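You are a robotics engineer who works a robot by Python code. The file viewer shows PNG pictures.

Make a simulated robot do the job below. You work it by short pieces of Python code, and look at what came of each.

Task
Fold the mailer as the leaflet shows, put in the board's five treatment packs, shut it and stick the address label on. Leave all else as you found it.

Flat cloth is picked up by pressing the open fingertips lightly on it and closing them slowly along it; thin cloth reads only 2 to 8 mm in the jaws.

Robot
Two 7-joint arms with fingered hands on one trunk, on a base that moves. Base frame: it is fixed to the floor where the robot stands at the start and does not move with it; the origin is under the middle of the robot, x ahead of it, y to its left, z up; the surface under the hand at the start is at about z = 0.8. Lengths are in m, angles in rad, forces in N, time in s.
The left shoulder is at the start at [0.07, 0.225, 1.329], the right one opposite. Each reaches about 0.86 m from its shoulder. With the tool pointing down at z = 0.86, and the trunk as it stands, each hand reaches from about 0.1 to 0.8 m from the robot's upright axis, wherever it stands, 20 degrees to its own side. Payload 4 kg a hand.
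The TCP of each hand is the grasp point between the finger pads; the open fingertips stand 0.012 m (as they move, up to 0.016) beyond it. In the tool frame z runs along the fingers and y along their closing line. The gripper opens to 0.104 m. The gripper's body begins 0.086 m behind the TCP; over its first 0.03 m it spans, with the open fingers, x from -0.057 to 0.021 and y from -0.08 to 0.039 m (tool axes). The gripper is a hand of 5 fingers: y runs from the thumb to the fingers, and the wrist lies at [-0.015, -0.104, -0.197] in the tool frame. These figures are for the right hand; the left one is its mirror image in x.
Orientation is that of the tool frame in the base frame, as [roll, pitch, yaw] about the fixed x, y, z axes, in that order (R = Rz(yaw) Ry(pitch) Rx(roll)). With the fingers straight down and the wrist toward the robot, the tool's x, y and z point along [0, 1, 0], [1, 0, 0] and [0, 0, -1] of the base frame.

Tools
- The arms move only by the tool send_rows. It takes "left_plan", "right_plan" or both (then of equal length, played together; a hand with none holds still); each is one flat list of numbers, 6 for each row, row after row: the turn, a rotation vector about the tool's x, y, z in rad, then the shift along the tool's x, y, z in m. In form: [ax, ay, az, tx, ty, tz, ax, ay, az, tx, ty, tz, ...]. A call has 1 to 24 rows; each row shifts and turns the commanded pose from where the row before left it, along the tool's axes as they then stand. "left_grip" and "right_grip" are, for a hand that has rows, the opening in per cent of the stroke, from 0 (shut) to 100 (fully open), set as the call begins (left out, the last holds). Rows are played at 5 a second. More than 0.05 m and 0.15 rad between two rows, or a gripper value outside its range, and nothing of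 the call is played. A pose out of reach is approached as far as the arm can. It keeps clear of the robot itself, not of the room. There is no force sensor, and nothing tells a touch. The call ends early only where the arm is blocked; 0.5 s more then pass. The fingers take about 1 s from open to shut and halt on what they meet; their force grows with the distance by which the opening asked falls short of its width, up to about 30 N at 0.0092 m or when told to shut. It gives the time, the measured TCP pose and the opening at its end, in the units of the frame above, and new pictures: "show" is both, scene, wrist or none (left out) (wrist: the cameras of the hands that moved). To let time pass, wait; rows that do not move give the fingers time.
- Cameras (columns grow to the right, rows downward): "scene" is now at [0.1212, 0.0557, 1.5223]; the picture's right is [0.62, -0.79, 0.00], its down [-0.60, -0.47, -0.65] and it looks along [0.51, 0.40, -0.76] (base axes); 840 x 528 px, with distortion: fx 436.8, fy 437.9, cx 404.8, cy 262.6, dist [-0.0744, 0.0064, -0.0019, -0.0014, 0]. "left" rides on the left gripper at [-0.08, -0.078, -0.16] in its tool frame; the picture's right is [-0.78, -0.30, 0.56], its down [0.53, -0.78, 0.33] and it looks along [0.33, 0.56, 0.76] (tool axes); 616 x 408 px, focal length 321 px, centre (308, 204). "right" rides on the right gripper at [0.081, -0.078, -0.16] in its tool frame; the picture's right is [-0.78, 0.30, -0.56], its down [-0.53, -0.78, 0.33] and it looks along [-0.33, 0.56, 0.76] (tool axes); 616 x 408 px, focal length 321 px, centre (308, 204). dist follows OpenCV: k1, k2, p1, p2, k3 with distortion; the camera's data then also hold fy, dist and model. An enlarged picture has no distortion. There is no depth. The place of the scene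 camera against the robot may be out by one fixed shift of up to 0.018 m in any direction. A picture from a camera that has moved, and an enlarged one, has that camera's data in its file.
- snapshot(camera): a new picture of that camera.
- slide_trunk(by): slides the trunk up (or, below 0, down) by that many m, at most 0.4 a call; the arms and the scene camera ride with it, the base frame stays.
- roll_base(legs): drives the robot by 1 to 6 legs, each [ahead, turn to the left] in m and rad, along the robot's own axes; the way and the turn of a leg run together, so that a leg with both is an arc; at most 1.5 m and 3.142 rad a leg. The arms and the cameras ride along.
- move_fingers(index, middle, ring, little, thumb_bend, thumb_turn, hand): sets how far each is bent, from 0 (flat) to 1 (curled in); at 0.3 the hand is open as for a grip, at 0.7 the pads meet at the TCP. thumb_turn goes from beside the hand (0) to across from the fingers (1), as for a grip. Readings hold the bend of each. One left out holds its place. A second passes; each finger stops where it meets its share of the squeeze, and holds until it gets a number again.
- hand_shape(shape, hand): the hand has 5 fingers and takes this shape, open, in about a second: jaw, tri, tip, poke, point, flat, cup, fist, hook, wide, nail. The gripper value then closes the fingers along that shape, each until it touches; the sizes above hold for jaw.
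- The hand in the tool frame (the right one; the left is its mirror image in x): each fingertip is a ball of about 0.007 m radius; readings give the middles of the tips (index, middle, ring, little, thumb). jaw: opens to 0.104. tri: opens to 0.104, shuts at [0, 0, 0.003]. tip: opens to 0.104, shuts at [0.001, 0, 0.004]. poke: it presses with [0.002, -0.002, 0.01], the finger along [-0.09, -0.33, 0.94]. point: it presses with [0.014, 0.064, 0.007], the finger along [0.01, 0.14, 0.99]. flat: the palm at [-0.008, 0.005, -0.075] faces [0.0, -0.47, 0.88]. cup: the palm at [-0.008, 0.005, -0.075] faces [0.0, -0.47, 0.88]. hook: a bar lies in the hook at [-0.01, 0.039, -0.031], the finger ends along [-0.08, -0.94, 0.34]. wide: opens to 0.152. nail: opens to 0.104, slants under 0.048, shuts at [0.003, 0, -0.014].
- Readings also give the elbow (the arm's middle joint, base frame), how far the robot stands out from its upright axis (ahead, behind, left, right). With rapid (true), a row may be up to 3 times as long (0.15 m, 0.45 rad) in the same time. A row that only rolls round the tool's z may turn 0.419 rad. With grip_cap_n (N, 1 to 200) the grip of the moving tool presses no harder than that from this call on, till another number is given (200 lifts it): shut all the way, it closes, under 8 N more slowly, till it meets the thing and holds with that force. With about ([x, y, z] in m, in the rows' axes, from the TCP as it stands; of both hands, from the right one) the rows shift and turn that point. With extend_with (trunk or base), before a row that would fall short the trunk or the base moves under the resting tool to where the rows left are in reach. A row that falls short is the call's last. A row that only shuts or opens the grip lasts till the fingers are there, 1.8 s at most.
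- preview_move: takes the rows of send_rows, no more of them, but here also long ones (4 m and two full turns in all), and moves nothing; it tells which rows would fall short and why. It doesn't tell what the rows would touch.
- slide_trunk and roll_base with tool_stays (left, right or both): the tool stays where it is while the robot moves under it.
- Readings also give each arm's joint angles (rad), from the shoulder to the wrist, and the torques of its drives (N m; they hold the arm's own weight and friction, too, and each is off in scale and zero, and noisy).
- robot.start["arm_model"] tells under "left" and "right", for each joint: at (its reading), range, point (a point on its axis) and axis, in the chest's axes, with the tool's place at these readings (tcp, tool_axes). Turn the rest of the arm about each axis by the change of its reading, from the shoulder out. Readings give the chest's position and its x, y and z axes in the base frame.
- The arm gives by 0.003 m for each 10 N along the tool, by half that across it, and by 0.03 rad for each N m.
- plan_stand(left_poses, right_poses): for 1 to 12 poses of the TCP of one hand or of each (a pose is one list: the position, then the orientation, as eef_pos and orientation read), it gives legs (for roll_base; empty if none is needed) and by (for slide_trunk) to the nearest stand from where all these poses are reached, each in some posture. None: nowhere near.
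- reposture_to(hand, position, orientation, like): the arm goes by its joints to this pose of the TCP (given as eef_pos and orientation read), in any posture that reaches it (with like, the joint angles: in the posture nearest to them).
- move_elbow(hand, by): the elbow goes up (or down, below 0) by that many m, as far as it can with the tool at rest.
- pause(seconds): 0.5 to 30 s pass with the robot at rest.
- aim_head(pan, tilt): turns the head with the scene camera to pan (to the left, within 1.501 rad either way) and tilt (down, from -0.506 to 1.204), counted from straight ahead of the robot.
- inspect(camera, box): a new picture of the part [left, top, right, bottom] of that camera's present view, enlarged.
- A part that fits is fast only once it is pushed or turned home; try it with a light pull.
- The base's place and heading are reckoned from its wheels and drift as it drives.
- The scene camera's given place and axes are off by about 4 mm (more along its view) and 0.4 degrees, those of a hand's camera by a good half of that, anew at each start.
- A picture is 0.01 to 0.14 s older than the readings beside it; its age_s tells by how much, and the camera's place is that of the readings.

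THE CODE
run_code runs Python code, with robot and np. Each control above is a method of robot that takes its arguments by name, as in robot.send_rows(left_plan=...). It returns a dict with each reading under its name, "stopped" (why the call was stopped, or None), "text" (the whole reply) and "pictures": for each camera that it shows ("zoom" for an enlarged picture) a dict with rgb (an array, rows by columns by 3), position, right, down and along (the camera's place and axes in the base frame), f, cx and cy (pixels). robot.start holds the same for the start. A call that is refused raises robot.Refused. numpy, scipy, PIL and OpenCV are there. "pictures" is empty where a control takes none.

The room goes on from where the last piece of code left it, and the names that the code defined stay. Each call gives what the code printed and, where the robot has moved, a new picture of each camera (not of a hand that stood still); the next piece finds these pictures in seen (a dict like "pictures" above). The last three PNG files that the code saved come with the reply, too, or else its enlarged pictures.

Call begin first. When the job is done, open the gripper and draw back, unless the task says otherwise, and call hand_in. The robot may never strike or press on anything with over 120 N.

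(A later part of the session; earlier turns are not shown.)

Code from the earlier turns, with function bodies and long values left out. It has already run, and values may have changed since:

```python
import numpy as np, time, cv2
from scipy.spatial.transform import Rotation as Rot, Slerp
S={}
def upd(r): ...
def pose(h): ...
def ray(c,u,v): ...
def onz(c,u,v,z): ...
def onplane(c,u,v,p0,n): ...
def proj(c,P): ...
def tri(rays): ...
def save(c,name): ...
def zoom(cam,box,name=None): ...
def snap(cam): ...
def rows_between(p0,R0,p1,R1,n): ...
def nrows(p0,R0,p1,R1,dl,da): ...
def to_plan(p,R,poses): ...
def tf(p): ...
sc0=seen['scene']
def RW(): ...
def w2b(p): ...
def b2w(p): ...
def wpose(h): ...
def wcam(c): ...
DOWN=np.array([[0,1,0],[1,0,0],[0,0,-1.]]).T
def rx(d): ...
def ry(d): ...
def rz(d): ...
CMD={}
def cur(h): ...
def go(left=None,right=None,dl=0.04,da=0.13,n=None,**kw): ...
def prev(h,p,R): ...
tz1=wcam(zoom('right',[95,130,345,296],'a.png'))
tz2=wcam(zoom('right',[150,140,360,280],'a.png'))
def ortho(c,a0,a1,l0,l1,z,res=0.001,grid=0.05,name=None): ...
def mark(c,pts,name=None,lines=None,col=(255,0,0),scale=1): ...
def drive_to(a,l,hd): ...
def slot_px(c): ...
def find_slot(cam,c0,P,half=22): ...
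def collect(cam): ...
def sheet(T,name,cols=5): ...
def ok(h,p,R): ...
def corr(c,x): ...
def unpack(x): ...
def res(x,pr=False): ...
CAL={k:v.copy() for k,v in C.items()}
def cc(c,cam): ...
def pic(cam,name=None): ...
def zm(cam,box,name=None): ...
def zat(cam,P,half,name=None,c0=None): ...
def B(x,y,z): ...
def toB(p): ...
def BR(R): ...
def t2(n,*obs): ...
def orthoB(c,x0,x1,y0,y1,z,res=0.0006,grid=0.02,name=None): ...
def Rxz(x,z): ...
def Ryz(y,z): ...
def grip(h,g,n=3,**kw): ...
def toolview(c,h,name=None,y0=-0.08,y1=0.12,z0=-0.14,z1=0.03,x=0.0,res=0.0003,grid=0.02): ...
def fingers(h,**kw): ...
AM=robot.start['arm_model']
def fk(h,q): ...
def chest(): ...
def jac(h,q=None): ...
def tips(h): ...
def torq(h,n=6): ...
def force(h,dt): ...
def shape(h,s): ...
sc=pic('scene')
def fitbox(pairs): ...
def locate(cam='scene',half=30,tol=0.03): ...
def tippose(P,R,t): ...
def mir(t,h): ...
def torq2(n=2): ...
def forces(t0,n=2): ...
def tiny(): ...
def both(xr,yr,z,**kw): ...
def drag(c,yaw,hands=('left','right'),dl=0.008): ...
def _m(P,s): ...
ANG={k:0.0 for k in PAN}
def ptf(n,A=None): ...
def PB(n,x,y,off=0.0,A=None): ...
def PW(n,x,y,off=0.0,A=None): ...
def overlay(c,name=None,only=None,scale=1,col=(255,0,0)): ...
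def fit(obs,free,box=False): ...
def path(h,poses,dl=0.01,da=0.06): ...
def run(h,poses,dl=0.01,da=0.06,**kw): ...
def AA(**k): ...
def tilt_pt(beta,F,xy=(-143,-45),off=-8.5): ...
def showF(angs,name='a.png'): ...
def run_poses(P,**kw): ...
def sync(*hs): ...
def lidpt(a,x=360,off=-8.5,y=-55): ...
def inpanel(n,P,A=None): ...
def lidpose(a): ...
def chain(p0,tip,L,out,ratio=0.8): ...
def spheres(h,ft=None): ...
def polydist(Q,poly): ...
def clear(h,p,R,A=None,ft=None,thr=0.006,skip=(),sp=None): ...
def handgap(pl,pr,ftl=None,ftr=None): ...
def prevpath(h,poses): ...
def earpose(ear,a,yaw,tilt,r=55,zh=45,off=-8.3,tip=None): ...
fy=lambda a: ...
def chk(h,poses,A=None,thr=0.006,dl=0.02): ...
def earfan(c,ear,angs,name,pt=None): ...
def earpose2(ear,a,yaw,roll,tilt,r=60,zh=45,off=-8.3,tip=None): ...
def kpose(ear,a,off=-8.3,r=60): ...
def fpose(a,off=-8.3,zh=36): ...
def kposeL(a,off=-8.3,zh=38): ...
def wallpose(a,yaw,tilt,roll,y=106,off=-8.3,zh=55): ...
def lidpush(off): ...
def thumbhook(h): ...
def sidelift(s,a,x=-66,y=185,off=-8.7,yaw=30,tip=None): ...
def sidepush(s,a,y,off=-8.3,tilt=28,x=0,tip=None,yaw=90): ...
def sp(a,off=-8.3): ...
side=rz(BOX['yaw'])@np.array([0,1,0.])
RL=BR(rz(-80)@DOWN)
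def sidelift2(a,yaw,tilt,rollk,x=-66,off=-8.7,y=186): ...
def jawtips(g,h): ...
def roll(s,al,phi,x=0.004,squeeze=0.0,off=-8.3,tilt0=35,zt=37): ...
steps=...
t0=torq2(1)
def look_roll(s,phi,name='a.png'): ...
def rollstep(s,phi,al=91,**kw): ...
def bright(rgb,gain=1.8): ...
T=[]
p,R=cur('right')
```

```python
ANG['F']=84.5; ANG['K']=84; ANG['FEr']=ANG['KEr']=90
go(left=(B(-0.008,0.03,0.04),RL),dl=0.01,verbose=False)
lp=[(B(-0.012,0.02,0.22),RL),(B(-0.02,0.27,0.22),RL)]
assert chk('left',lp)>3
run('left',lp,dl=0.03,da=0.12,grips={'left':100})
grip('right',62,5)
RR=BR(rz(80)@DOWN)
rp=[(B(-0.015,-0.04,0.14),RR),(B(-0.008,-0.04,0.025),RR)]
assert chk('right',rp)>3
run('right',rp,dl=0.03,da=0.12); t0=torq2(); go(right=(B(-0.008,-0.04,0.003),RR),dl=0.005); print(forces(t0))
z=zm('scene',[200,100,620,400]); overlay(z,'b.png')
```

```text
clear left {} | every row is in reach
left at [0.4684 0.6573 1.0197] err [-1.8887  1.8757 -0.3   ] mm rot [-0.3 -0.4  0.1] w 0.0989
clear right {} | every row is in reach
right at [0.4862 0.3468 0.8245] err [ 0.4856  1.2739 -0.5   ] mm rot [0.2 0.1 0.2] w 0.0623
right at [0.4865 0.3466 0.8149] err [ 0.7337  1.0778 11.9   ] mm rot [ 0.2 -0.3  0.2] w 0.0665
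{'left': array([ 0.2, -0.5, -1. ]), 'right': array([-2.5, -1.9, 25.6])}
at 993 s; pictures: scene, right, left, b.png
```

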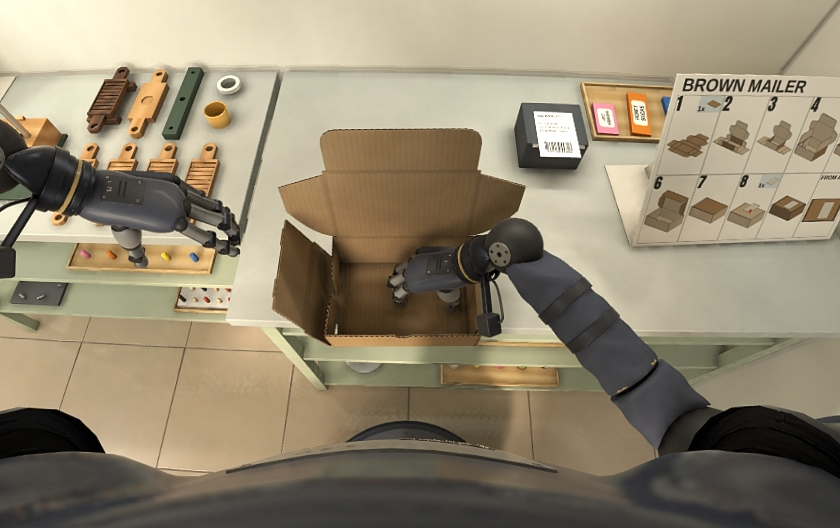

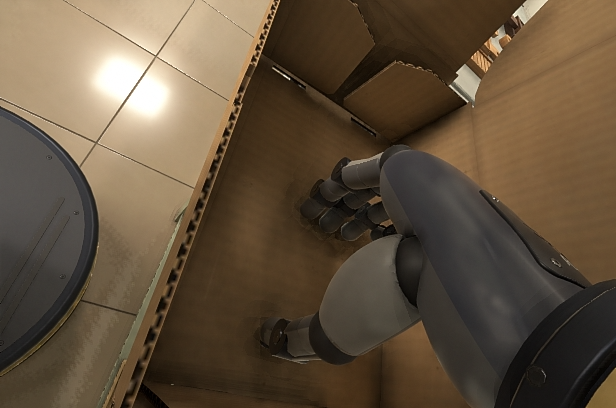

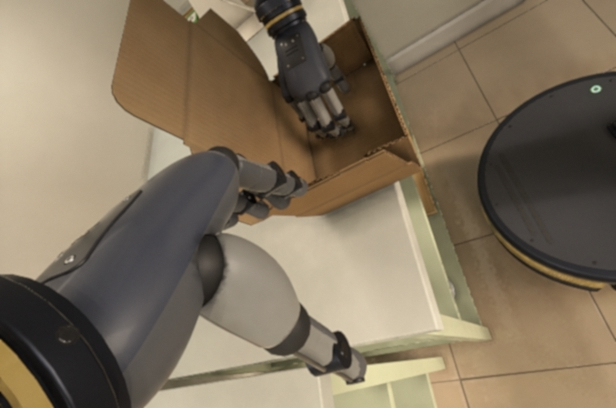

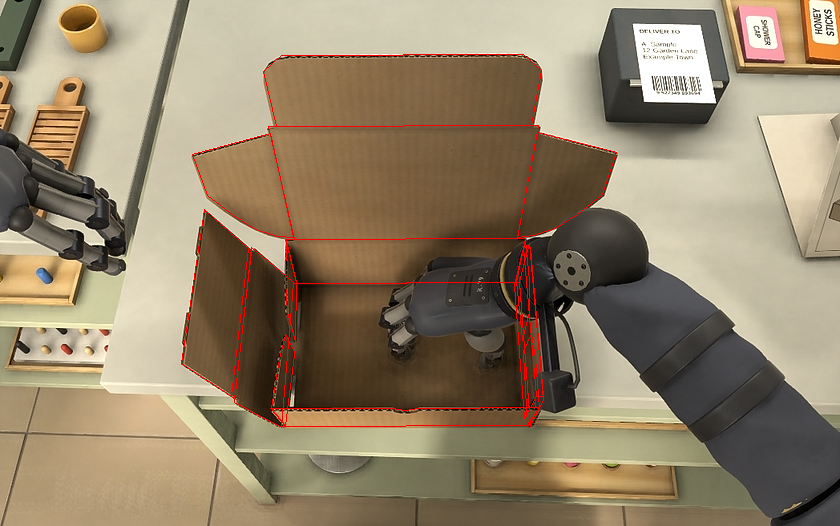

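```python
P0=roll(1,68,4,off=-20)[0]
pre=[(P0[0]+side*0.04+[0,0,0.06],P0[1]),(P0[0]+side*0.02+[0,0,0.01],P0[1]),P0]
assert chk('left',pre)>2; print(prevpath('left',pre+[roll(1,*s)[0] for s in steps]))
print([handgap(roll(1,90,p)[0],wpose('right'),ftl=jawtips(roll(1,90,p)[1],'left')) for p in (105,120,135,150)])
run('left',pre,dl=0.02,da=0.1); print(b2w(S['left_elbow'])); t0=torq2(1)
run('left',[roll(1,*s)[0] for s in [(68,4),(74,5),(80,6),(85,9),(90,12),(90.5,20),(91,30),(91,40),(91,50),(91,60)]],dl=0.006); print(forces(t0,1))
look_roll(1,60,'b.png')
for phi in (67.5,75,82.5,90,97.5,105,112):
    g=rollstep(1,phi); print(phi,round(g),S['left_gripper_width'],forces(t0,1)['left'],toB(tips('left')[1]).round(4),toB(tips('left')[4]).round(4))
z=look_roll(1,112)
```

```text
clear left {} | every row is in reach
every row is in reach
[(36, 'midT', 'mid1'), (33, 'mid2', 'mid1'), (32, 'mid2', 'mid1'), (36, 'mid2', 'mid1')]
left at [0.4808 0.6238 0.8967] err [-2.6025  0.9356  0.6229] mm rot [-0.1 -0.4  0.2] w 0.0989
[0.2139 0.8673 1.1254]
left at [0.4811 0.5075 0.8895] err [-3.5952  1.4742  2.1089] mm rot [-0.4 -0.5  0.3] w 0.0989
{'left': array([-1.8,  7. ,  4.1]), 'right': array([ 0.2,  0.8, -1. ])}
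67.5 95 0.0955 [-2.1  7.2  4.6] [0.0003 0.0669 0.1122] [-0.0087  0.1574  0.0449]
75 90 0.0903 [-0.3  8.4  4.2] [0.0005 0.0634 0.106 ] [-0.0103  0.148   0.0392]
82.5 84 0.0863 [-1.8  7.7  4. ] [0.0005 0.0618 0.1002] [-0.01    0.141   0.0366]
90 76 0.0804 [-1.2  8.6  4.2] [0.0008 0.0596 0.0915] [-0.0096  0.1353  0.0343]
97.5 67 0.0745 [-1.9  8.   4.4] [0.0018 0.0567 0.0852] [-0.0094  0.125   0.04  ]
105 61 0.06 [-1.4  8.3  5.4] [0.0005 0.0595 0.0764] [-0.0108  0.1264  0.0408]
112 56 0.0549 [-4.2  8.6  6. ] [0.0025 0.0626 0.0702] [-0.01    0.1261  0.0408]
at 1013 s; pictures: scene, left, b.png, a.png
```

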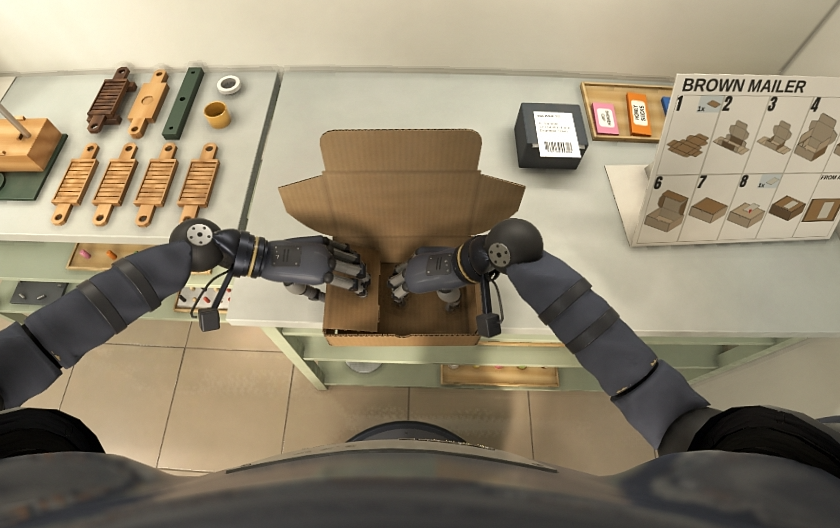

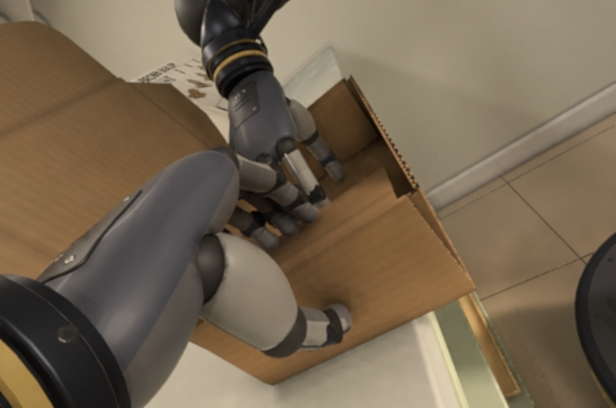

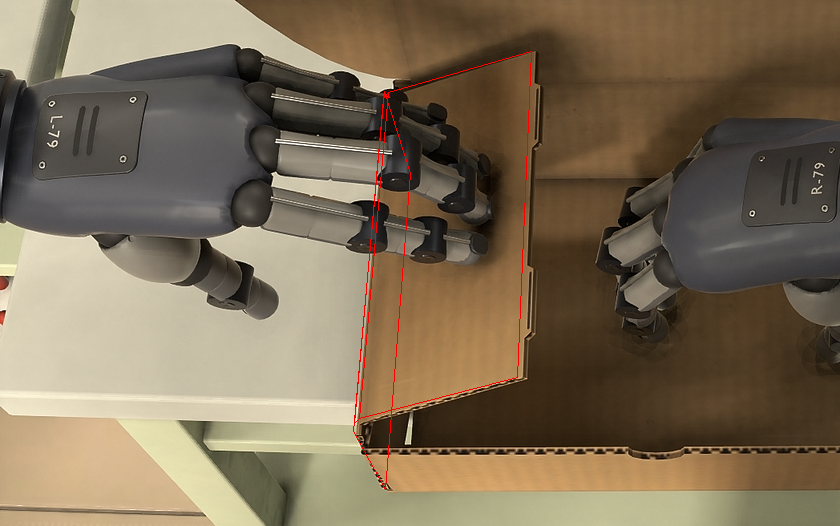

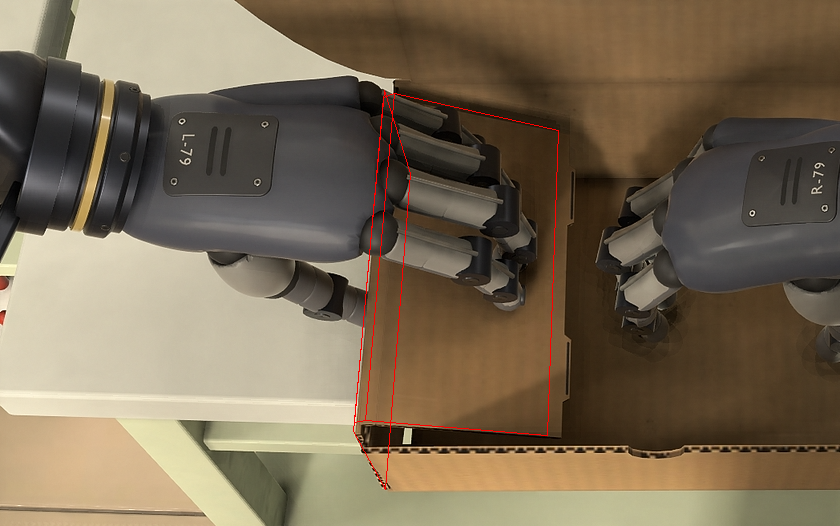

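```python
T=[]
for phi,sq in ((120,0),(127,0),(134,0),(141,0),(148,0),(154,0),(160,0),(166,0),(171,0),(176,0),(180,0),(180,0.003)):
    g=rollstep(1,phi,al=90.5,squeeze=sq); print(phi,round(g),S['left_gripper_width'],forces(t0,1)['left'],toB(tips('left')[1]).round(4),toB(tips('left')[4]).round(4))
    if phi==166 or sq>0: T.append(bright(zat('right',PW('base',0,108,8),60)['rgb']))
upd(robot.pause(seconds=30))
for g in (15,35): grip('left',g,5)
T.append(bright(zat('right',PW('base',0,108,8),60)['rgb']))
p,R=cur('left'); run('left',[(p+[0,0,0.085],R),(B(-0.04,0.25,0.16),BR(rz(-55)@DOWN))],dl=0.015,da=0.1)
T.append(bright(zat('right',PW('base',0,108,8),60)['rgb']))
sheet(T,'a.png',2)
ANG['Ol']=90; ANG['Gl']=ANG['Il']=90; ANG['FEl']=ANG['KEl']=90
```

```text
120 51 0.0508 [-2.8  7.7  6.4] [0.0014 0.0637 0.0655] [-0.0087  0.1266  0.0401]
127 46 0.0445 [-3.8  7.9  6.5] [0.0032 0.067  0.0584] [-0.0074  0.1262  0.04  ]
134 41 0.0426 [-3.   7.3  6.9] [0.0039 0.0701 0.0528] [-0.0071  0.1264  0.039 ]
141 37 0.0365 [-4.2  8.1  5.5] [0.0027 0.0765 0.049 ] [-0.0081  0.1268  0.0404]
148 32 0.0328 [-4.7  7.9  7.1] [0.0038 0.0789 0.0446] [-0.0066  0.1257  0.0398]
154 27 0.0264 [-3.7  7.9  7.1] [0.0029 0.0822 0.0428] [-0.0074  0.1246  0.0401]
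160 23 0.0227 [-5.   7.4  6.5] [0.0036 0.0884 0.0405] [-0.0071  0.1247  0.0396]
166 18 0.0216 [-2.8  5.5  7.1] [0.0037 0.0917 0.0381] [-0.0075  0.1245  0.0388]
171 15 0.0198 [-4.6  3.   8.3] [0.0026 0.093  0.0384] [-0.0082  0.1247  0.0399]
176 11 0.017 [-3.4 -0.4  7.6] [0.0018 0.0933 0.038 ] [-0.0087  0.125   0.0408]
180 8 0.017 [-4.5 -1.4  6.3] [0.0032 0.0948 0.0382] [-0.0071  0.1234  0.0424]
180 5 0.0159 [-4.6  0.4  7.6] [0.004  0.0962 0.0376] [-0.0072  0.1237  0.0424]
left at [0.4499 0.6356 0.9603] err [-0.6879  0.4206  0.3   ] mm rot [-0.4 -0.3 -0. ] w 0.0381
at 1069 s; pictures: scene, left, a.png
```

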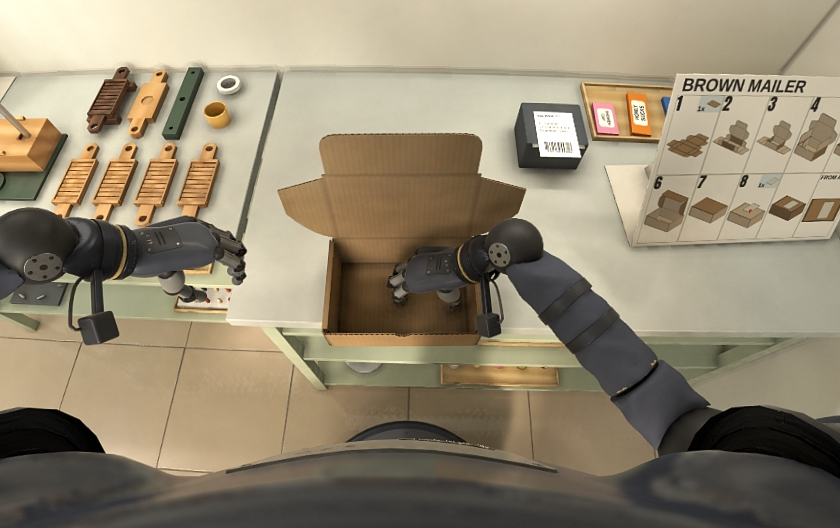

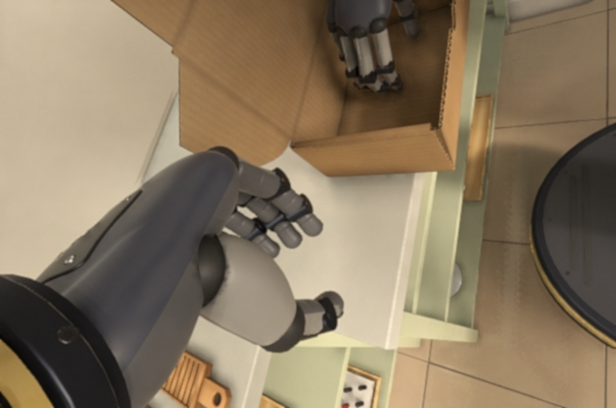

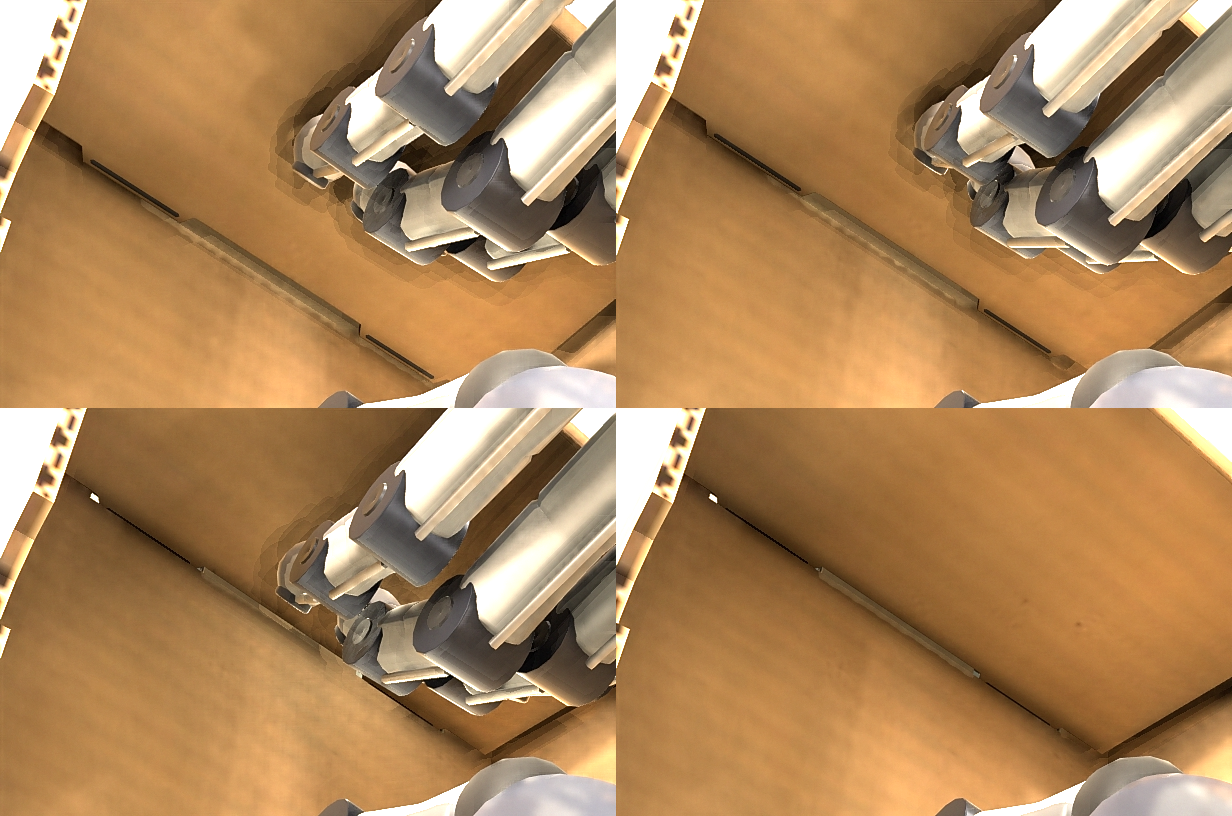

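```python
go(right=(B(-0.008,-0.04,0.03),RR),dl=0.01,verbose=False)
rp=[(B(-0.015,-0.04,0.15),RR),(B(-0.02,-0.22,0.2),BR(rz(40)@DOWN))]
assert chk('right',rp)>3
run('right',rp,dl=0.03,da=0.12,verbose=False)
upd(robot.aim_head(pan=-0.6,tilt=0.85))
s1=pic('scene')
P=(np.array([0.80,0.07,1.13]),rz(-20)@DOWN); print(prevpath('right',[(np.array([0.62,0.13,1.13]),DOWN),P]))
run('right',[(np.array([0.62,0.13,1.13]),DOWN),P],dl=0.03,da=0.12); print(b2w(S['right_elbow']))
r1=pic('right'); save(s1,'a.png')
```

```text
clear right {} | every row is in reach
right hand would fall short: row 1, 2 (row 1: joint 6, 7 at its end (1 is at the shoulder); short by 0.067 m and 0.244 rad; another posture of the arm reaches the last pose; with extend_with the robot looks for a place from which the rows are in reach)
!! stop/err
right hand out of reach, approached as far as the arm can: row 5 (row 5: joint 6, 7 at its end (1 is at the shoulder); short by 0.01 m and 0.035 rad)
right joints allow a turn about the tool's z of: [0.0, -6.283]
right at [0.5732 0.1409 1.0833] err [-226.8294   70.8737  -46.7   ] mm rot [ 0.1 -0.5 33.4] w 0.0642
Traceback (most recent call last):
  File "code96", line 9, in <module>
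    run('right',[(np.array([0.62,0.13,1.13]),DOWN),P],dl=0.03,da=0.12); print(b2w(S['right_elbow']))
    ~~~^^^^^^^^^^^^^^^^^^^^^^^^^^^^^^^^^^^^^^^^^^^^^^^^^^^^^^^^^^^^^^^
  File "code42", line 8, in run_poses
    raise RuntimeError('move ended short')
RuntimeError: move ended short
at 1076 s; pictures: scene, right
```

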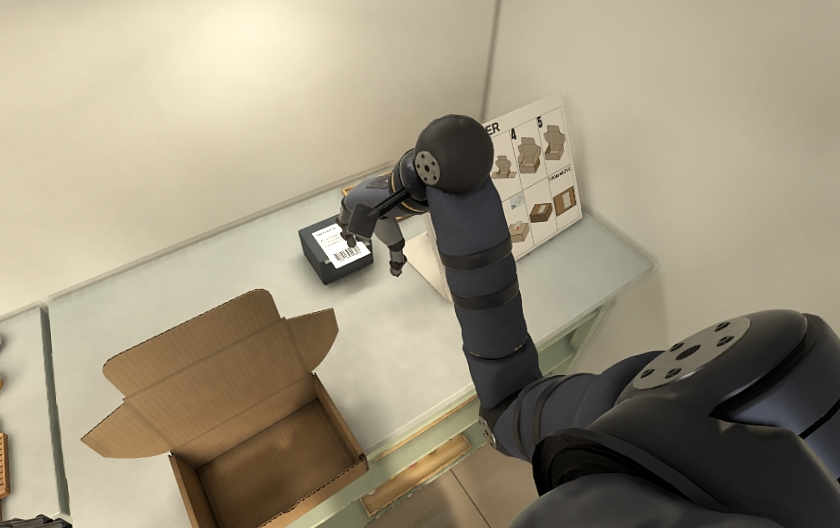

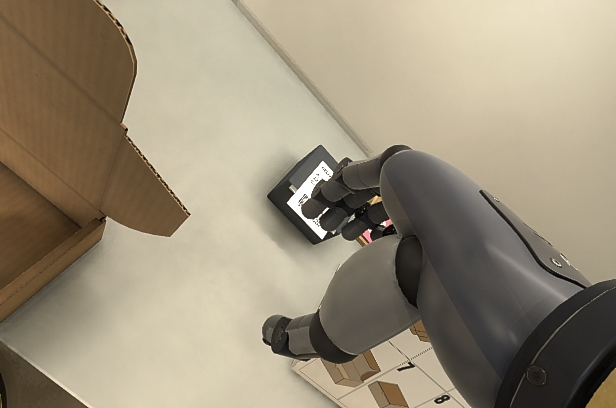

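```python
def srun(h,poses,**kw):
    t=prevpath(h,poses)
    if not t.startswith('every'): raise RuntimeError(t)
    return run(h,poses,**kw)
upd(robot.move_elbow(hand='right',by=0.22)); sync('right'); print(b2w(S['right_elbow']),S['right_joint angles'])
srun('right',[(np.array([0.62,0.13,1.13]),DOWN),P],dl=0.03,da=0.12); print(b2w(S['right_elbow']))
r1=pic('right'); save(s1,'a.png')
```

```text
[0.3102 0.1023 1.015 ] [0.358, 0.15, 0.136, 2.281, -2.789, 2.004, 3.021]
Traceback (most recent call last):
  File "code97", line 7, in <module>
    srun('right',[(np.array([0.62,0.13,1.13]),DOWN),P],dl=0.03,da=0.12); print(b2w(S['right_elbow']))
    ~~~~^^^^^^^^^^^^^^^^^^^^^^^^^^^^^^^^^^^^^^^^^^^^^^^^^^^^^^^^^^^^^^^
  File "code97", line 4, in srun
    if not t.startswith('every'): raise RuntimeError(t)
                                  ^^^^^^^^^^^^^^^^^^^^^
RuntimeError: right hand would fall short: row 1, 2 (row 1: joint 6, 7 at its end (1 is at the shoulder); short by 0.064 m and 0.227 rad; another posture of the arm reaches the last pose; with extend_with the robot looks for a place from which the rows are in reach)
at 1077 s; pictures: scene
```

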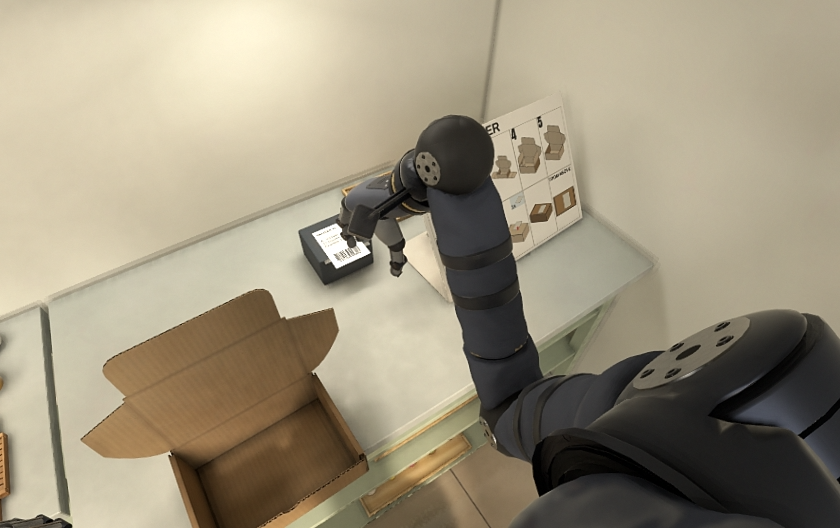

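```python
a1=corr(tz1,CAL['right']); a2=corr(tz2,CAL['right'])
def t3(n,*obs):
    X,e=tri([ray(c,*uv) for c,uv in obs]); print(n,X.round(4),(np.array(e)*1000).round(1)); return X
D={}
for n,p,q in [('pink TL',(115,119),(70,154)),('pink TR',(181,145),(149,167)),('pink BR',(130,263),(138,311)),('pink BL',(53,243),(54,303)),
 ('or TL',(258,120),(217,118)),('or TR',(309,146),(275,133)),('or BR',(242,293),(257,313)),('or BL',(185,269),(190,302)),
 ('bl TL',(357,169),(328,147)),('bl TR',(419,194),(399,160)),('bl BR',(389,311),(403,293)),('bl BL',(323,288),(329,288)),
 ('ye TL',(455,203),(435,159)),('ye BL',(457,271),(455,232)),('ye BR',(566,279),(562,215)),
 ('gr TL',(442,285),(445,253)),('gr TR',(526,307),(533,255)),('gr BR',(523,366),(540,317)),('gr BL',(436,347),(451,319)),
 ('tray TL',(130,30),(51,45)),('tray BL',(32,253),(32,322)),('tray BR',(563,396),(584,340))]:
    D[n]=t3(n,(a1,p),(a2,q))
save(s1,'a.png')
```

```text
pink TL [ 0.9536 -0.0293  0.8066] [0.2 0.2]
pink TR [ 0.9453 -0.0718  0.8191] [0.1 0.1]
pink BR [ 0.8573 -0.0649  0.8185] [0.8 0.8]
pink BL [ 0.8622 -0.0218  0.8071] [0.7 0.7]
or TL [ 0.9836 -0.1156  0.8195] [0.2 0.2]
or TR [ 0.9794 -0.1565  0.8171] [0.5 0.5]
or BR [ 0.8554 -0.1345  0.824 ] [0.4 0.4]
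or BL [ 0.8651 -0.0983  0.8101] [0.7 0.7]
bl TL [ 0.9757 -0.1972  0.8145] [0.1 0.1]
bl TR [ 0.9667 -0.2462  0.8275] [0.1 0.1]
bl BR [ 0.8692 -0.2381  0.8276] [0.2 0.2]
bl BL [ 0.8759 -0.1905  0.8139] [1. 1.]
ye TL [ 0.9737 -0.282   0.821 ] [0.5 0.5]
ye BL [ 0.9179 -0.2927  0.8201] [0.5 0.5]
ye BR [ 0.9369 -0.3936  0.8279] [0.1 0.1]
gr TL [ 0.9006 -0.2789  0.8245] [0.2 0.2]
gr TR [ 0.8993 -0.3505  0.8357] [0.1 0.1]
gr BR [ 0.8572 -0.3651  0.8166] [0.3 0.3]
gr BL [ 0.8574 -0.2903  0.8063] [0.5 0.5]
tray TL [ 1.0269 -0.0185  0.7998] [0.4 0.4]
tray BL [ 0.8548 -0.013   0.797 ] [0.4 0.4]
tray BR [ 0.8402 -0.4057  0.8175] [1.2 1.2]
at 1077 s; pictures: a.png
```

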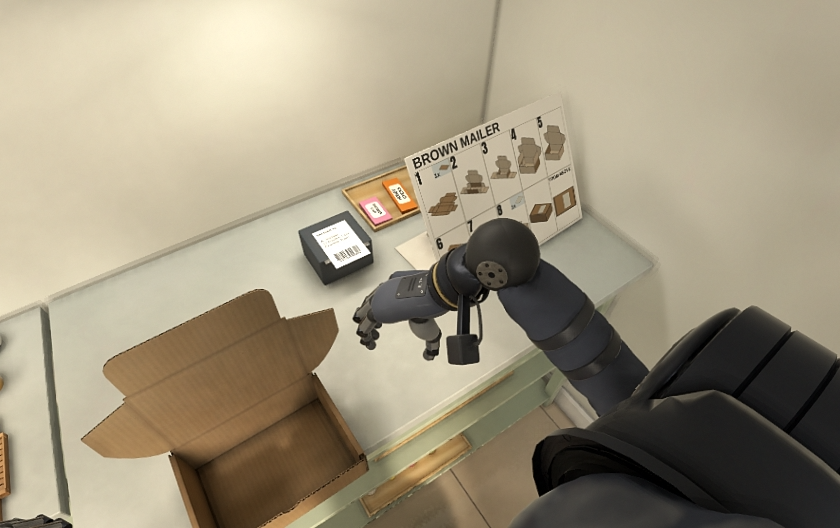

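```python
s2=pic('scene')
t3('leaf top-left',(sc,(675,137)),(s1,(403,159)))
print('leaf bottom-left',onz(sc,641,311,0.802),'plate far-left',onz(sc,607,229,0.802),onz(s1,395,248,0.802),'bottom-right',onz(s1,583,222,0.802))
print('top-right',onz(s1,562,95,1.085))
print('table right front corner',onz(s1,657,262,0.80),'right edge',onz(s1,585,209,0.80))
print('tray',onz(s1,342,191,0.815),onz(s1,374,228,0.815))
c_old=cc(robot.start['pictures']['scene'],'scene'); c1=corr(wcam(sc0),CAL['scene'])
t3('mid tray left corner',(c_old,(382,414)),(c1,(367,414)))
t3('low tray right corner',(c_old,(477,497)),(c1,(463,476)))
t3('low tray left corner',(c_old,(363,455)),(c1,(353,451)))
z=zm('scene',[330,130,480,300],'a.png')
upd(robot.aim_head(pan=-0.5,tilt=0.0)); save(pic('scene'),'b.png'); sup=pic('scene')
upd(robot.aim_head(pan=-0.6,tilt=1.2))
```

```text
leaf top-left [ 0.7491 -0.0205  1.0673] [0.4 0.4]
leaf bottom-left [ 0.6045 -0.0376  0.802 ] plate far-left [ 0.7945 -0.0243  0.802 ] [ 0.793 -0.025  0.802] bottom-right [ 0.6131 -0.4446  0.802 ]
top-right [ 0.7331 -0.3979  1.085 ]
table right front corner [ 0.4319 -0.4875  0.8   ] right edge [ 0.6431 -0.4876  0.8   ]
tray [ 1.0218 -0.0146  0.815 ] [ 0.8625 -0.0127  0.815 ]
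mid tray left corner [0.5239 0.2072 0.4027] [1.2 1.2]
low tray right corner [ 0.5203 -0.1141 -0.0812] [3.9 3.9]
low tray left corner [0.4862 0.2714 0.106 ] [2.5 2.5]
at 1080 s; pictures: scene, a.png, b.png
```

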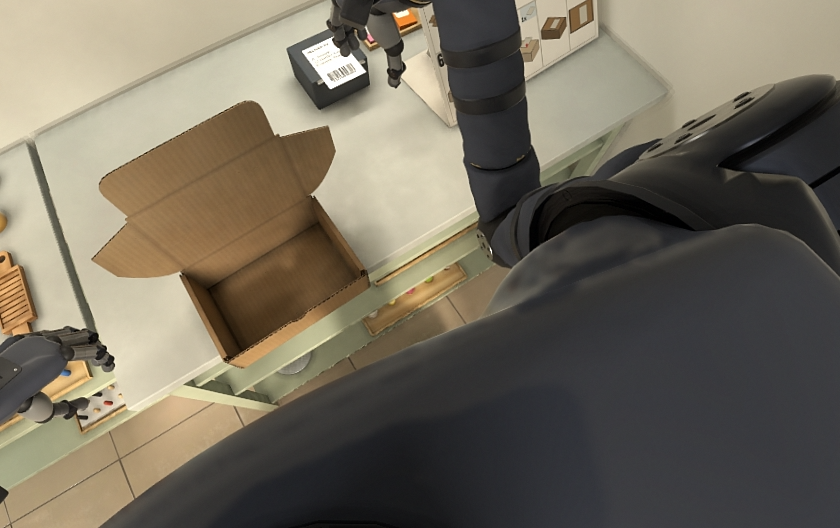

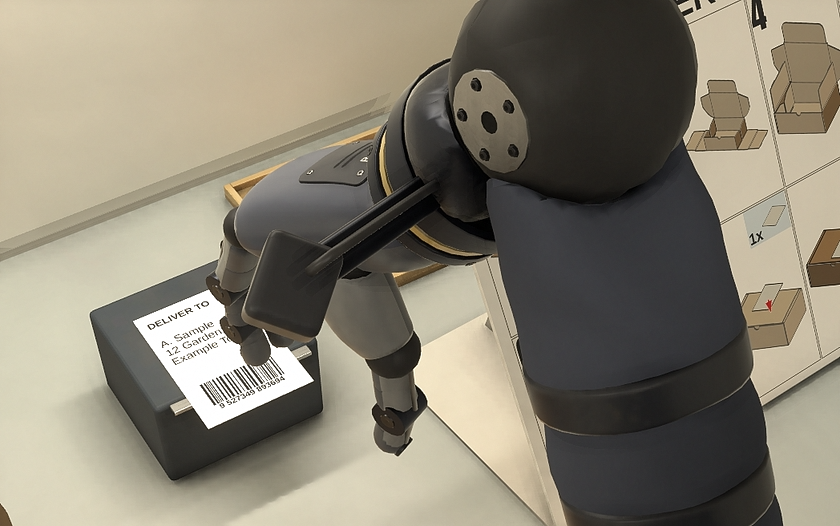

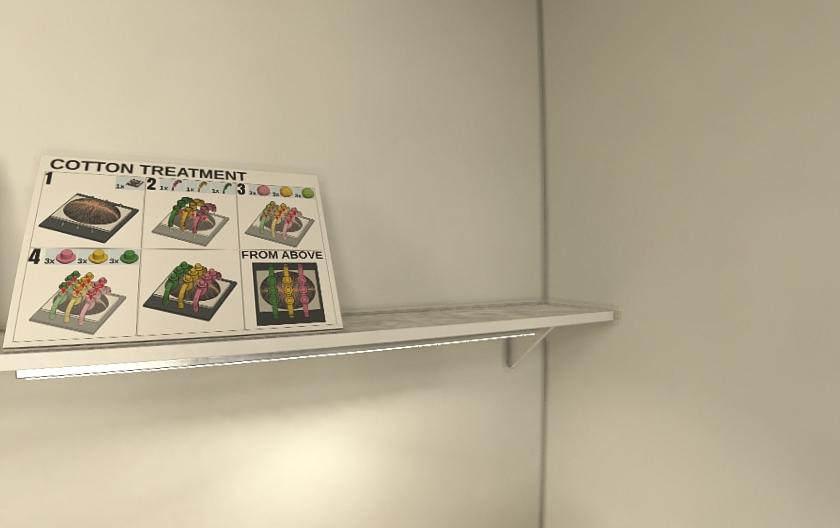

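```python
print('shelf end',onplane(sup,615,320,[0,-0.49,0],[0,1,0]),onplane(sup,615,311,[0,-0.49,0],[0,1,0]),'bracket',onplane(sup,511,367,[1.075,0,0],[1,0,0]))
lib12=r'''
from scipy.optimize import minimize
LEAF=dict(o=np.array([0.6045,-0.0376,0.80]),u=np.array([0.1446,0.017,0.267]),v=np.array([0.0086,-0.407,0]))
def rectdist(P,o,u,v):
    d=P-o; a=np.clip(d@u/(u@u),0,1); b=np.clip(d@v/(v@v),0,1)
    return np.linalg.norm(d-a[:,None]*u-b[:,None]*v,axis=1)
def boxdist(P,lo,hi):
    return np.linalg.norm(np.maximum(0,np.maximum(np.array(lo)-P,P-np.array(hi))),axis=1)
def envdist(P,r):
    L=LEAF
    return dict(leaf=rectdist(P,L['o'],L['u'],L['v']+np.array([0,-0.02,0]))-r-0.003,
      strut=rectdist(P,L['o']+[0.19,-0.05,0],np.array([-0.085,0,0.19]),L['v']*0.8)-r-0.003,
      wall=1.06-P[:,0]-r, rwall=P[:,1]+0.485-r,
      shelf=boxdist(P,[0.82,-0.6,1.40],[1.1,2,1.9])-r, brk=boxdist(P,[0.95,-0.42,1.33],[1.1,-0.36,1.42])-r,
      disp=boxdist(P,[0.75,0.03,0.8],[0.90,0.16,0.885])-r)
def armW(h,q,base):
    a,l,hd,z=base; Rb=rz(np.degrees(hd)); pb=np.array([a,l,z])
    tcp,TR,pts,axs=fk(h,q); return pb+Rb@tcp,Rb@TR,pb+pts@Rb.T
def armspheres(h,q,base,sp):
    p,R,pts=armW(h,q,base); sh,el=pts[1],pts[3]; wr=p+R@mir([-0.015,-0.104,-0.197],h)
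    t=np.linspace(0,1,9)[:,None]
    P=np.vstack([sh+(el-sh)*t,el+(wr-el)*t,p+sp[0]@R.T]); r=np.r_[np.full(9,0.058),np.linspace(0.058,0.045,9),sp[1]]
    return p,R,P,r,el
def basenow():
    cp,cR=chest(); return np.array([cp[0],cp[1],np.arctan2(cR[1,0],cR[0,0]),cp[2]])
'''
open('lib12.py','w').write(lib12); exec(lib12)
PK={'pink':(0.913,-0.05,-4,0.088,0.048),'orange':(0.93,-0.13,-9,0.12,0.04),'blue':(0.93,-0.22,-4,0.097,0.052),'yellow':(0.965,-0.345,-80,0.10,0.056),'green':(0.887,-0.325,-90,0.076,0.048)}
SP={h:spheres(h,jawtips(70,h)) for h in ('left','right')}
keep=lambda sp:(lambda i:(sp[0][i],sp[1][i]))([k for k,n in enumerate(sp[2]) if n in('cuff','wrist','cam','idxT','thT','litT')]+[k for k,n in enumerate(sp[2]) if n=='palm'][::5])
SPK={h:keep(SP[h]) for h in SP}
def solve(h,c,yaw,base=None,tries=6,seed=0,amax=0.17,bmax=35):
    rng=np.random.default_rng(seed); lim=np.array(AM[h]['range']); best=None
    bnds=[(a+0.1,b-0.1) for a,b in lim]; bnds[3]=(0.3,2.4); bnds[5]=(-1.9,1.9)
    bnds+=[(-bmax,bmax),(-6,6),(-0.1,0.06)]
    bnds+= [(0.0,amax),(-0.19,0.5),(-1.9,1.9),(1.0,1.44)] if base is None else [(b-1e-6,b+1e-6) for b in base[:3]]+[(1.0,1.44)]
    sc_=np.array([1]*7+[30,30,0.1,0.1,0.3,1,0.3])
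    def parts(x):
        x=x*sc_; p,R,P,r,el=armspheres(h,x[:7],x[10:14],SPK[h]); Rt=rz(yaw)@rx(x[7])@ry(x[8])@DOWN
        e=np.r_[(p-[c[0],c[1],0.82])*10,Rot.from_matrix(R@Rt.T).as_rotvec()]
        return e,np.array([v.min() for v in envdist(P,r).values()])-x[9],el
    for t in range(tries):
        x0=np.array([rng.uniform(a,b) for a,b in bnds]); x0[3]=0.8; x0[9]=0
        if base is None: x0[10:14]=[amax,-0.1,(1 if h=='right' else -1)*1.3,1.35]
        x0[0]=rng.uniform(-0.5,1.2); x0[1]=rng.uniform(0.5,1.3)
        try: s=minimize(lambda x:-x[9],x0/sc_,method='SLSQP',bounds=[(a/k,b/k) for (a,b),k in zip(bnds,sc_)],constraints=[dict(type='eq',fun=lambda x:parts(x)[0]),dict(type='ineq',fun=lambda x:parts(x)[1]*10)],options=dict(maxiter=50))
        except Exception as ex: continue
        e,cl,el=parts(s.x); x=s.x*sc_
        if np.abs(e).max()<2e-3 and (best is None or cl.min()+x[9]>best[0]): best=(cl.min()+x[9],x,el)
    return best
t_=time.time()
for n,yaw in (('green',-90),('green',90),('yellow',10),('blue',-94)):
    for h in ('right','left'):
        b=solve(h,PK[n],yaw,tries=3)
        print(n,yaw,h,None if b is None else (round(b[0],3),b[1].round(2),b[2].round(2)))
print(time.time()-t_)
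```

```text
shelf end [ 0.838  -0.49    1.4791] [ 0.8381 -0.49    1.4982] bracket [ 1.075  -0.4085  1.3419]
green -90 right (np.float64(-0.027), array([ 2.87,  2.47, -2.1 ,  0.31,  2.76,  0.56, -0.74, 31.64,  1.64, -0.03,  0.1 , -0.08,  1.36,  1.42]), array([ 0.54, -0.16,  1.18]))
green -90 left (np.float64(0.055), array([-0.44,  1.72, -0.98,  1.13,  0.6 ,  0.76,  1.08, -4.19,  6.  ,  0.05,  0.17, -0.19, -1.45,  1.25]), array([ 0.73, -0.21,  1.27]))
green 90 right (np.float64(-0.023), array([  0.52,   1.01,  -2.47,   0.3 ,   1.5 ,   0.83,   0.21, -35.  ,   6.  ,  -0.02,   0.06,  -0.19,   1.01,   1.37]), array([ 0.56, -0.33,  1.2 ]))
green 90 left (np.float64(-0.023), array([-0.9 ,  1.72, -1.54,  0.81, -2.76, -0.99,  1.71, -8.97,  6.  , -0.02,  0.06, -0.18, -1.9 ,  1.12]), array([ 0.55, -0.45,  1.13]))
yellow 10 right (np.float64(0.033), array([ 0.28,  1.57, -1.78,  1.01,  1.17,  0.23,  1.46,  0.7 ,  6.  ,  0.03,  0.17, -0.19,  1.19,  1.3 ]), array([ 0.71, -0.33,  1.28]))
yellow 10 left (np.float64(0.037), array([-1.05,  1.81, -0.32,  1.25,  1.09, -0.24,  2.26, -5.78,  6.  ,  0.04,  0.17, -0.19, -1.44,  1.27]), array([ 0.73, -0.26,  1.29]))
blue -94 right (np.float64(0.045), array([-1.05,  1.82, -0.51,  1.25,  2.03, -0.61,  2.64,  9.47,  6.  ,  0.04,  0.17, -0.13,  1.32,  1.27]), array([ 0.74, -0.13,  1.29]))
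blue -94 left (np.float64(0.06), array([-1.04,  1.99, -0.43,  1.08,  0.67,  0.83,  1.03,  1.26,  6.  ,  0.06,  0.17, -0.12, -1.21,  1.2 ]), array([ 0.73, -0.12,  1.25]))
49.64412522315979
at 1080 s; pictures: none, as the robot has not moved
```

```python
t_=time.time()
base=[0.165,-0.18,1.3]
SOL={}
for n,yaw in (('green',-90),('green',0),('green',180),('yellow',10),('blue',-94),('orange',-99),('pink',-94),('blue',86),('orange',81),('pink',86)):
    b=solve('right',PK[n],yaw,base=base,tries=5,seed=1); SOL[n,yaw]=b
    print(n,yaw,None if b is None else (round(b[0],3),b[1][[0,1,2,3,4,5,6,7,8,13]].round(2),b[2].round(2)))
print(time.time()-t_)
```

```text
green -90 (np.float64(-0.015), array([ 0.93,  1.37, -2.47,  1.25,  1.28, -0.79, -2.9 , 21.29, -6.  ,  1.35]), array([ 0.72, -0.21,  1.29]))
green 0 (np.float64(-0.006), array([  2.01,   1.32,   2.4 ,   1.48,  -0.28,  -0.38,  -2.9 , -13.58,   6.  ,   1.29]), array([ 0.73, -0.19,  1.31]))
green 180 (np.float64(0.036), array([ 0.97,  1.46, -2.47,  0.65, -0.38,  1.4 ,  0.08, 14.47,  5.94,  1.24]), array([ 0.72, -0.23,  1.2 ]))
yellow 10 (np.float64(0.031), array([ -0.39,   1.63,  -1.24,   1.14,  -0.24,  -0.13,   2.9 , -17.45,   6.  ,   1.29]), array([ 0.72, -0.26,  1.29]))
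blue -94 (np.float64(0.042), array([ 1.14,  1.34, -2.47,  1.  , -1.3 ,  0.83, -0.46,  8.47,  6.  ,  1.33]), array([ 0.73, -0.19,  1.28]))
orange -99 (np.float64(0.041), array([-1.05,  1.98, -0.18,  1.22, -1.13,  0.99, -0.35,  9.76,  6.  ,  1.22]), array([ 0.73, -0.14,  1.26]))
pink -94 (np.float64(0.032), array([-0.99,  2.03, -0.01,  1.14, -1.07,  1.28, -0.54,  0.16,  6.  ,  1.16]), array([ 0.72, -0.12,  1.22]))
blue 86 (np.float64(0.05), array([-1.05,  1.72, -0.72,  0.89,  0.89,  1.06,  0.9 ,  1.22,  6.  ,  1.23]), array([ 0.73, -0.22,  1.23]))
orange 81 (np.float64(0.031), array([ 1.66,  1.75, -2.47,  1.05,  2.76, -0.7 , -1.5 ,  0.33,  6.  ,  1.24]), array([ 0.7 , -0.3 ,  1.22]))
pink 86 (np.float64(-0.022), array([  0.82,   1.26,  -2.24,   1.16,   2.19,   0.57,  -0.82, -35.  ,   3.07,   1.38]), array([ 0.72, -0.18,  1.29]))
67.53860068321228
at 1080 s; pictures: none, as the robot has not moved
```

```python
def solve2(h,c,yaw,base,seeds,bmax=25,gmax=6,zr=(1.0,1.44),zt=0.82,hdr=None):
    lim=np.array(AM[h]['range']); out=[]
    bnds=[(a+0.15,b-0.15) for a,b in lim]; bnds[3]=(0.45,2.4); bnds[5]=(-1.85,1.85)
    bnds+=[(-bmax,bmax),(-gmax,gmax),(-0.1,0.12)]+[(base[0]-1e-6,base[0]+1e-6),(base[1]-1e-6,base[1]+1e-6),hdr or (base[2]-1e-6,base[2]+1e-6),zr]
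    sc_=np.array([1]*7+[30,30,0.1,0.1,0.3,1,0.3])
    def parts(x):
        x=x*sc_; p,R,P,r,el=armspheres(h,x[:7],x[10:14],SPK[h]); Rt=rz(yaw)@rx(x[7])@ry(x[8])@DOWN
        e=np.r_[(p-[c[0],c[1],zt])*10,Rot.from_matrix(R@Rt.T).as_rotvec()]
        return e,np.array([v.min() for v in envdist(P,r).values()])-x[9],el
    for q in seeds:
        x0=np.r_[q,0,0,0,base[:3],np.clip(1.28,*zr)]; x0=np.clip(x0,[b[0] for b in bnds],[b[1] for b in bnds])
        s=minimize(lambda x:-x[9],x0/sc_,method='SLSQP',bounds=[(a/k,b/k) for (a,b),k in zip(bnds,sc_)],constraints=[dict(type='eq',fun=lambda x:parts(x)[0]),dict(type='ineq',fun=lambda x:parts(x)[1]*10)],options=dict(maxiter=60))
        e,cl,el=parts(s.x); x=s.x*sc_
        if np.abs(e).max()<2e-3: out.append((cl.min()+x[9],x,el))
    return sorted(out,key=lambda o:-o[0])
seeds=[[0.3,1.55,-1.7,1.0,-1.3,0.8,-0.4],[0.3,1.55,-1.7,1.0,1.8,-0.7,2.6],[0.3,1.55,-1.7,1.0,1.5,0.8,0.8],[0.3,1.55,-1.7,1.0,-1.5,-0.8,-2.2],[0.3,1.55,-1.7,1.0,0.2,-0.3,2.0]]
t_=time.time()
for n,yaw in (('green',-90),('green',90),('yellow',10),('yellow',-80)):
    for o in solve2('right',PK[n],yaw,[0.165,-0.18,1.1],seeds,hdr=(0.7,1.5))[:2]:
        print(n,yaw,round(o[0],3),o[1][[0,1,2,3,4,5,6,7,8,12,13]].round(2),o[2].round(2))
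print(time.time()-t_)
```

```text
green -90 0.045 [-1.    1.79 -0.6   1.19  2.31 -0.71  2.14 -5.48  6.    1.28  1.27] [ 0.73 -0.21  1.29]
green -90 -0.006 [-1.    1.82 -0.88  1.5   1.37 -0.23 -2.85 16.71  6.    1.39  1.27] [ 0.73 -0.15  1.3 ]
green 90 0.029 [ 0.1   1.63 -1.93  0.97  0.93  1.06  0.57 -3.4   6.    1.26  1.25] [ 0.71 -0.29  1.25]
green 90 0.029 [ 0.09  1.66 -1.95  0.99 -2.19 -1.09 -2.58 -3.25  6.    1.28  1.24] [ 0.71 -0.28  1.25]
yellow 10 0.034 [-1.    1.81 -0.75  1.2   1.88  0.24  0.96 -9.16  5.64  1.19  1.26] [ 0.72 -0.26  1.28]
yellow 10 0.034 [-1.    1.76 -0.78  1.15 -1.4  -0.29 -2.03 -6.88  5.6   1.22  1.27] [ 0.72 -0.26  1.28]
yellow -80 0.038 [-1.    1.81 -0.67  1.2  -1.21  0.37 -0.67 12.96  6.    1.25  1.26] [ 0.73 -0.22  1.28]
yellow -80 0.018 [-1.    1.82 -0.93  1.31  1.21 -0.12 -2.85 21.47  6.    1.35  1.24] [ 0.73 -0.17  1.27]
45.19143342971802
at 1080 s; pictures: none, as the robot has not moved
```

```python
upd(robot.aim_head(pan=0,tilt=1.0))
Pp=(B(-0.008,0.1155,0.045),BR(rz(-90)@ry(3)@DOWN))
lp=[(Pp[0]+[-0.01,0.02,0.10],Pp[1]),(Pp[0]+[0,0,0.09],Pp[1]),Pp]
assert chk('left',lp)>3
srun('left',lp,dl=0.02,da=0.1)
grip('left',0,6,grip_cap_n=15); print(S['left_gripper_width'])
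drag((0.56,0.385),-0.8,hands=('left',),dl=0.008)
grip('left',35,5,grip_cap_n=200)
p,R=cur('left'); srun('left',[(p+[0,0,0.085],R),(B(-0.10,0.27,0.18),BR(rz(-45)@DOWN))],dl=0.02,da=0.1)
ANG['F']=86;ANG['K']=86
z=zm('scene',[240,100,600,400]); overlay(z,'a.png')
```

```text
clear left {} | every row is in reach
left at [0.4826 0.5033 0.8441] err [-1.4137  2.2357 -0.9   ] mm rot [-0.2 -0.1  0.1] w 0.0381
0.005
left at [0.4616 0.6571 0.9815] err [-2.2053  0.7234  1.5   ] mm rot [-0.2 -0.3 -0.1] w 0.0361
at 1096 s; pictures: scene, left, a.png
```

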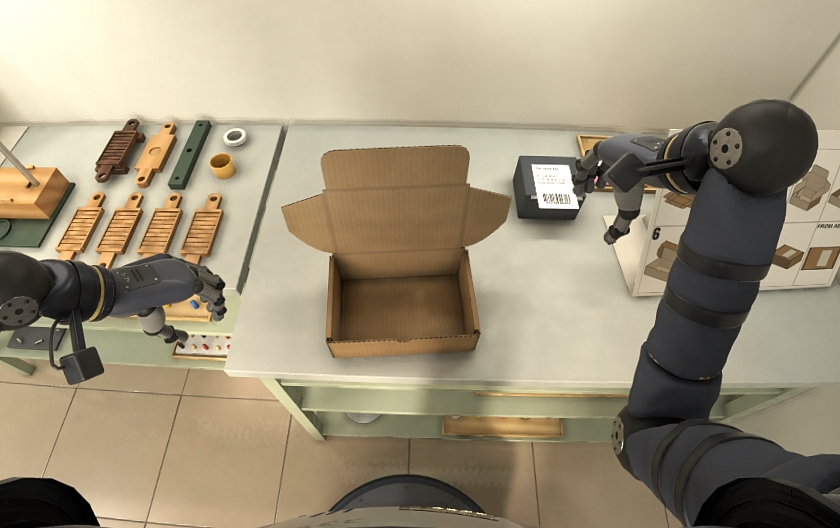

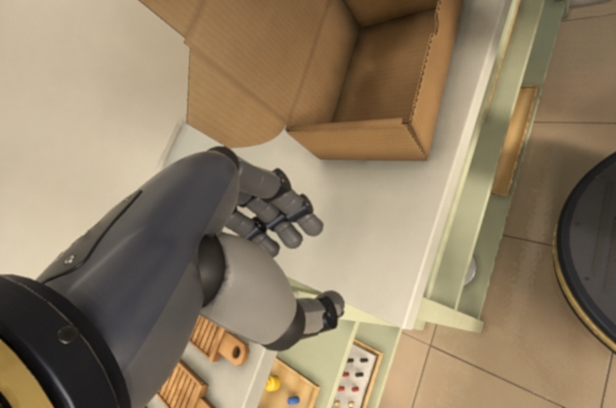

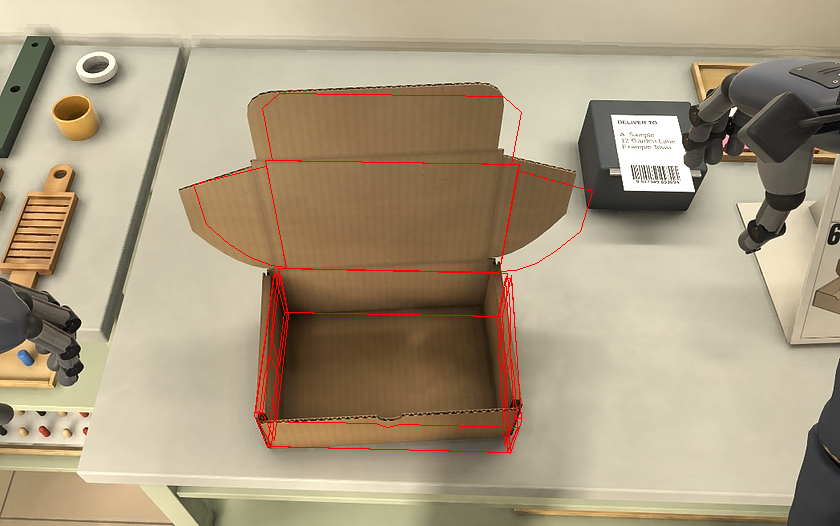

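```python
fit([(z,'Lid',(303,107),(250,160)),(z,'Lid',(303,-107),(503,150)),(z,'K',(153.5,115),(267,269)),(z,'K',(153.5,-115),(499,259)),(z,'Dl',(272,175),(179,189)),(z,'Dr',(272,-175),(575,172)),(z,'T',(375,0),(375,87)),(z,'F',(-154,115),(259,421)),(z,'F',(-154,-115),(516,409)),(z,'base',(-76.5,118.5),(271,448)),(z,'base',(-76.5,-118.5),(512,435))],['K','Lid','T','F'],box=True)
r=upd(robot.slide_trunk(by=0.125)); sync('left','right'); print(S['chest position'],wpose('right')[0],wpose('left')[0])
def reposture(h,p,R,like=None):
    pb=w2b(p); e=Rot.from_matrix(RW()@R).as_euler('xyz')
    kw=dict(like=[float(x) for x in like]) if like is not None else {}
    r=upd(robot.reposture_to(hand=h,position=[float(x) for x in pb],orientation=[float(x) for x in e],**kw)); CMD[h]=(np.array(p,float),R)
    print(h,wpose(h)[0],S[h+'_joint angles'],b2w(S[h+'_elbow'])); return r
r=reposture('right',[0.56,0.16,1.22],rz(15)@DOWN,like=[1.3,0.75,-1.6,2.0,0.7,-1.5,1.4])
```

```text
{'K': np.float64(85.9), 'Lid': np.float64(-0.0), 'T': np.float64(0.9), 'F': np.float64(86.4)} {'c': array([0.568 , 0.3898, 0.8   ]), 'yaw': np.float64(3.663116073399048)} res [1.6 0.5 0.9 3.9 0.9 0.6 0.5 1.2 1.9 1.8 1.7]
[-0.0308, 0.3913, 1.4367] [0.5743 0.142  1.2092] [0.4624 0.6572 1.1042]
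right [0.5598 0.1605 1.2209] [1.157, 1.216, -1.199, 2.332, 0.965, -1.23, 0.899] [ 0.303  -0.1438  1.3942]
at 1103 s; pictures: scene, right, left
```

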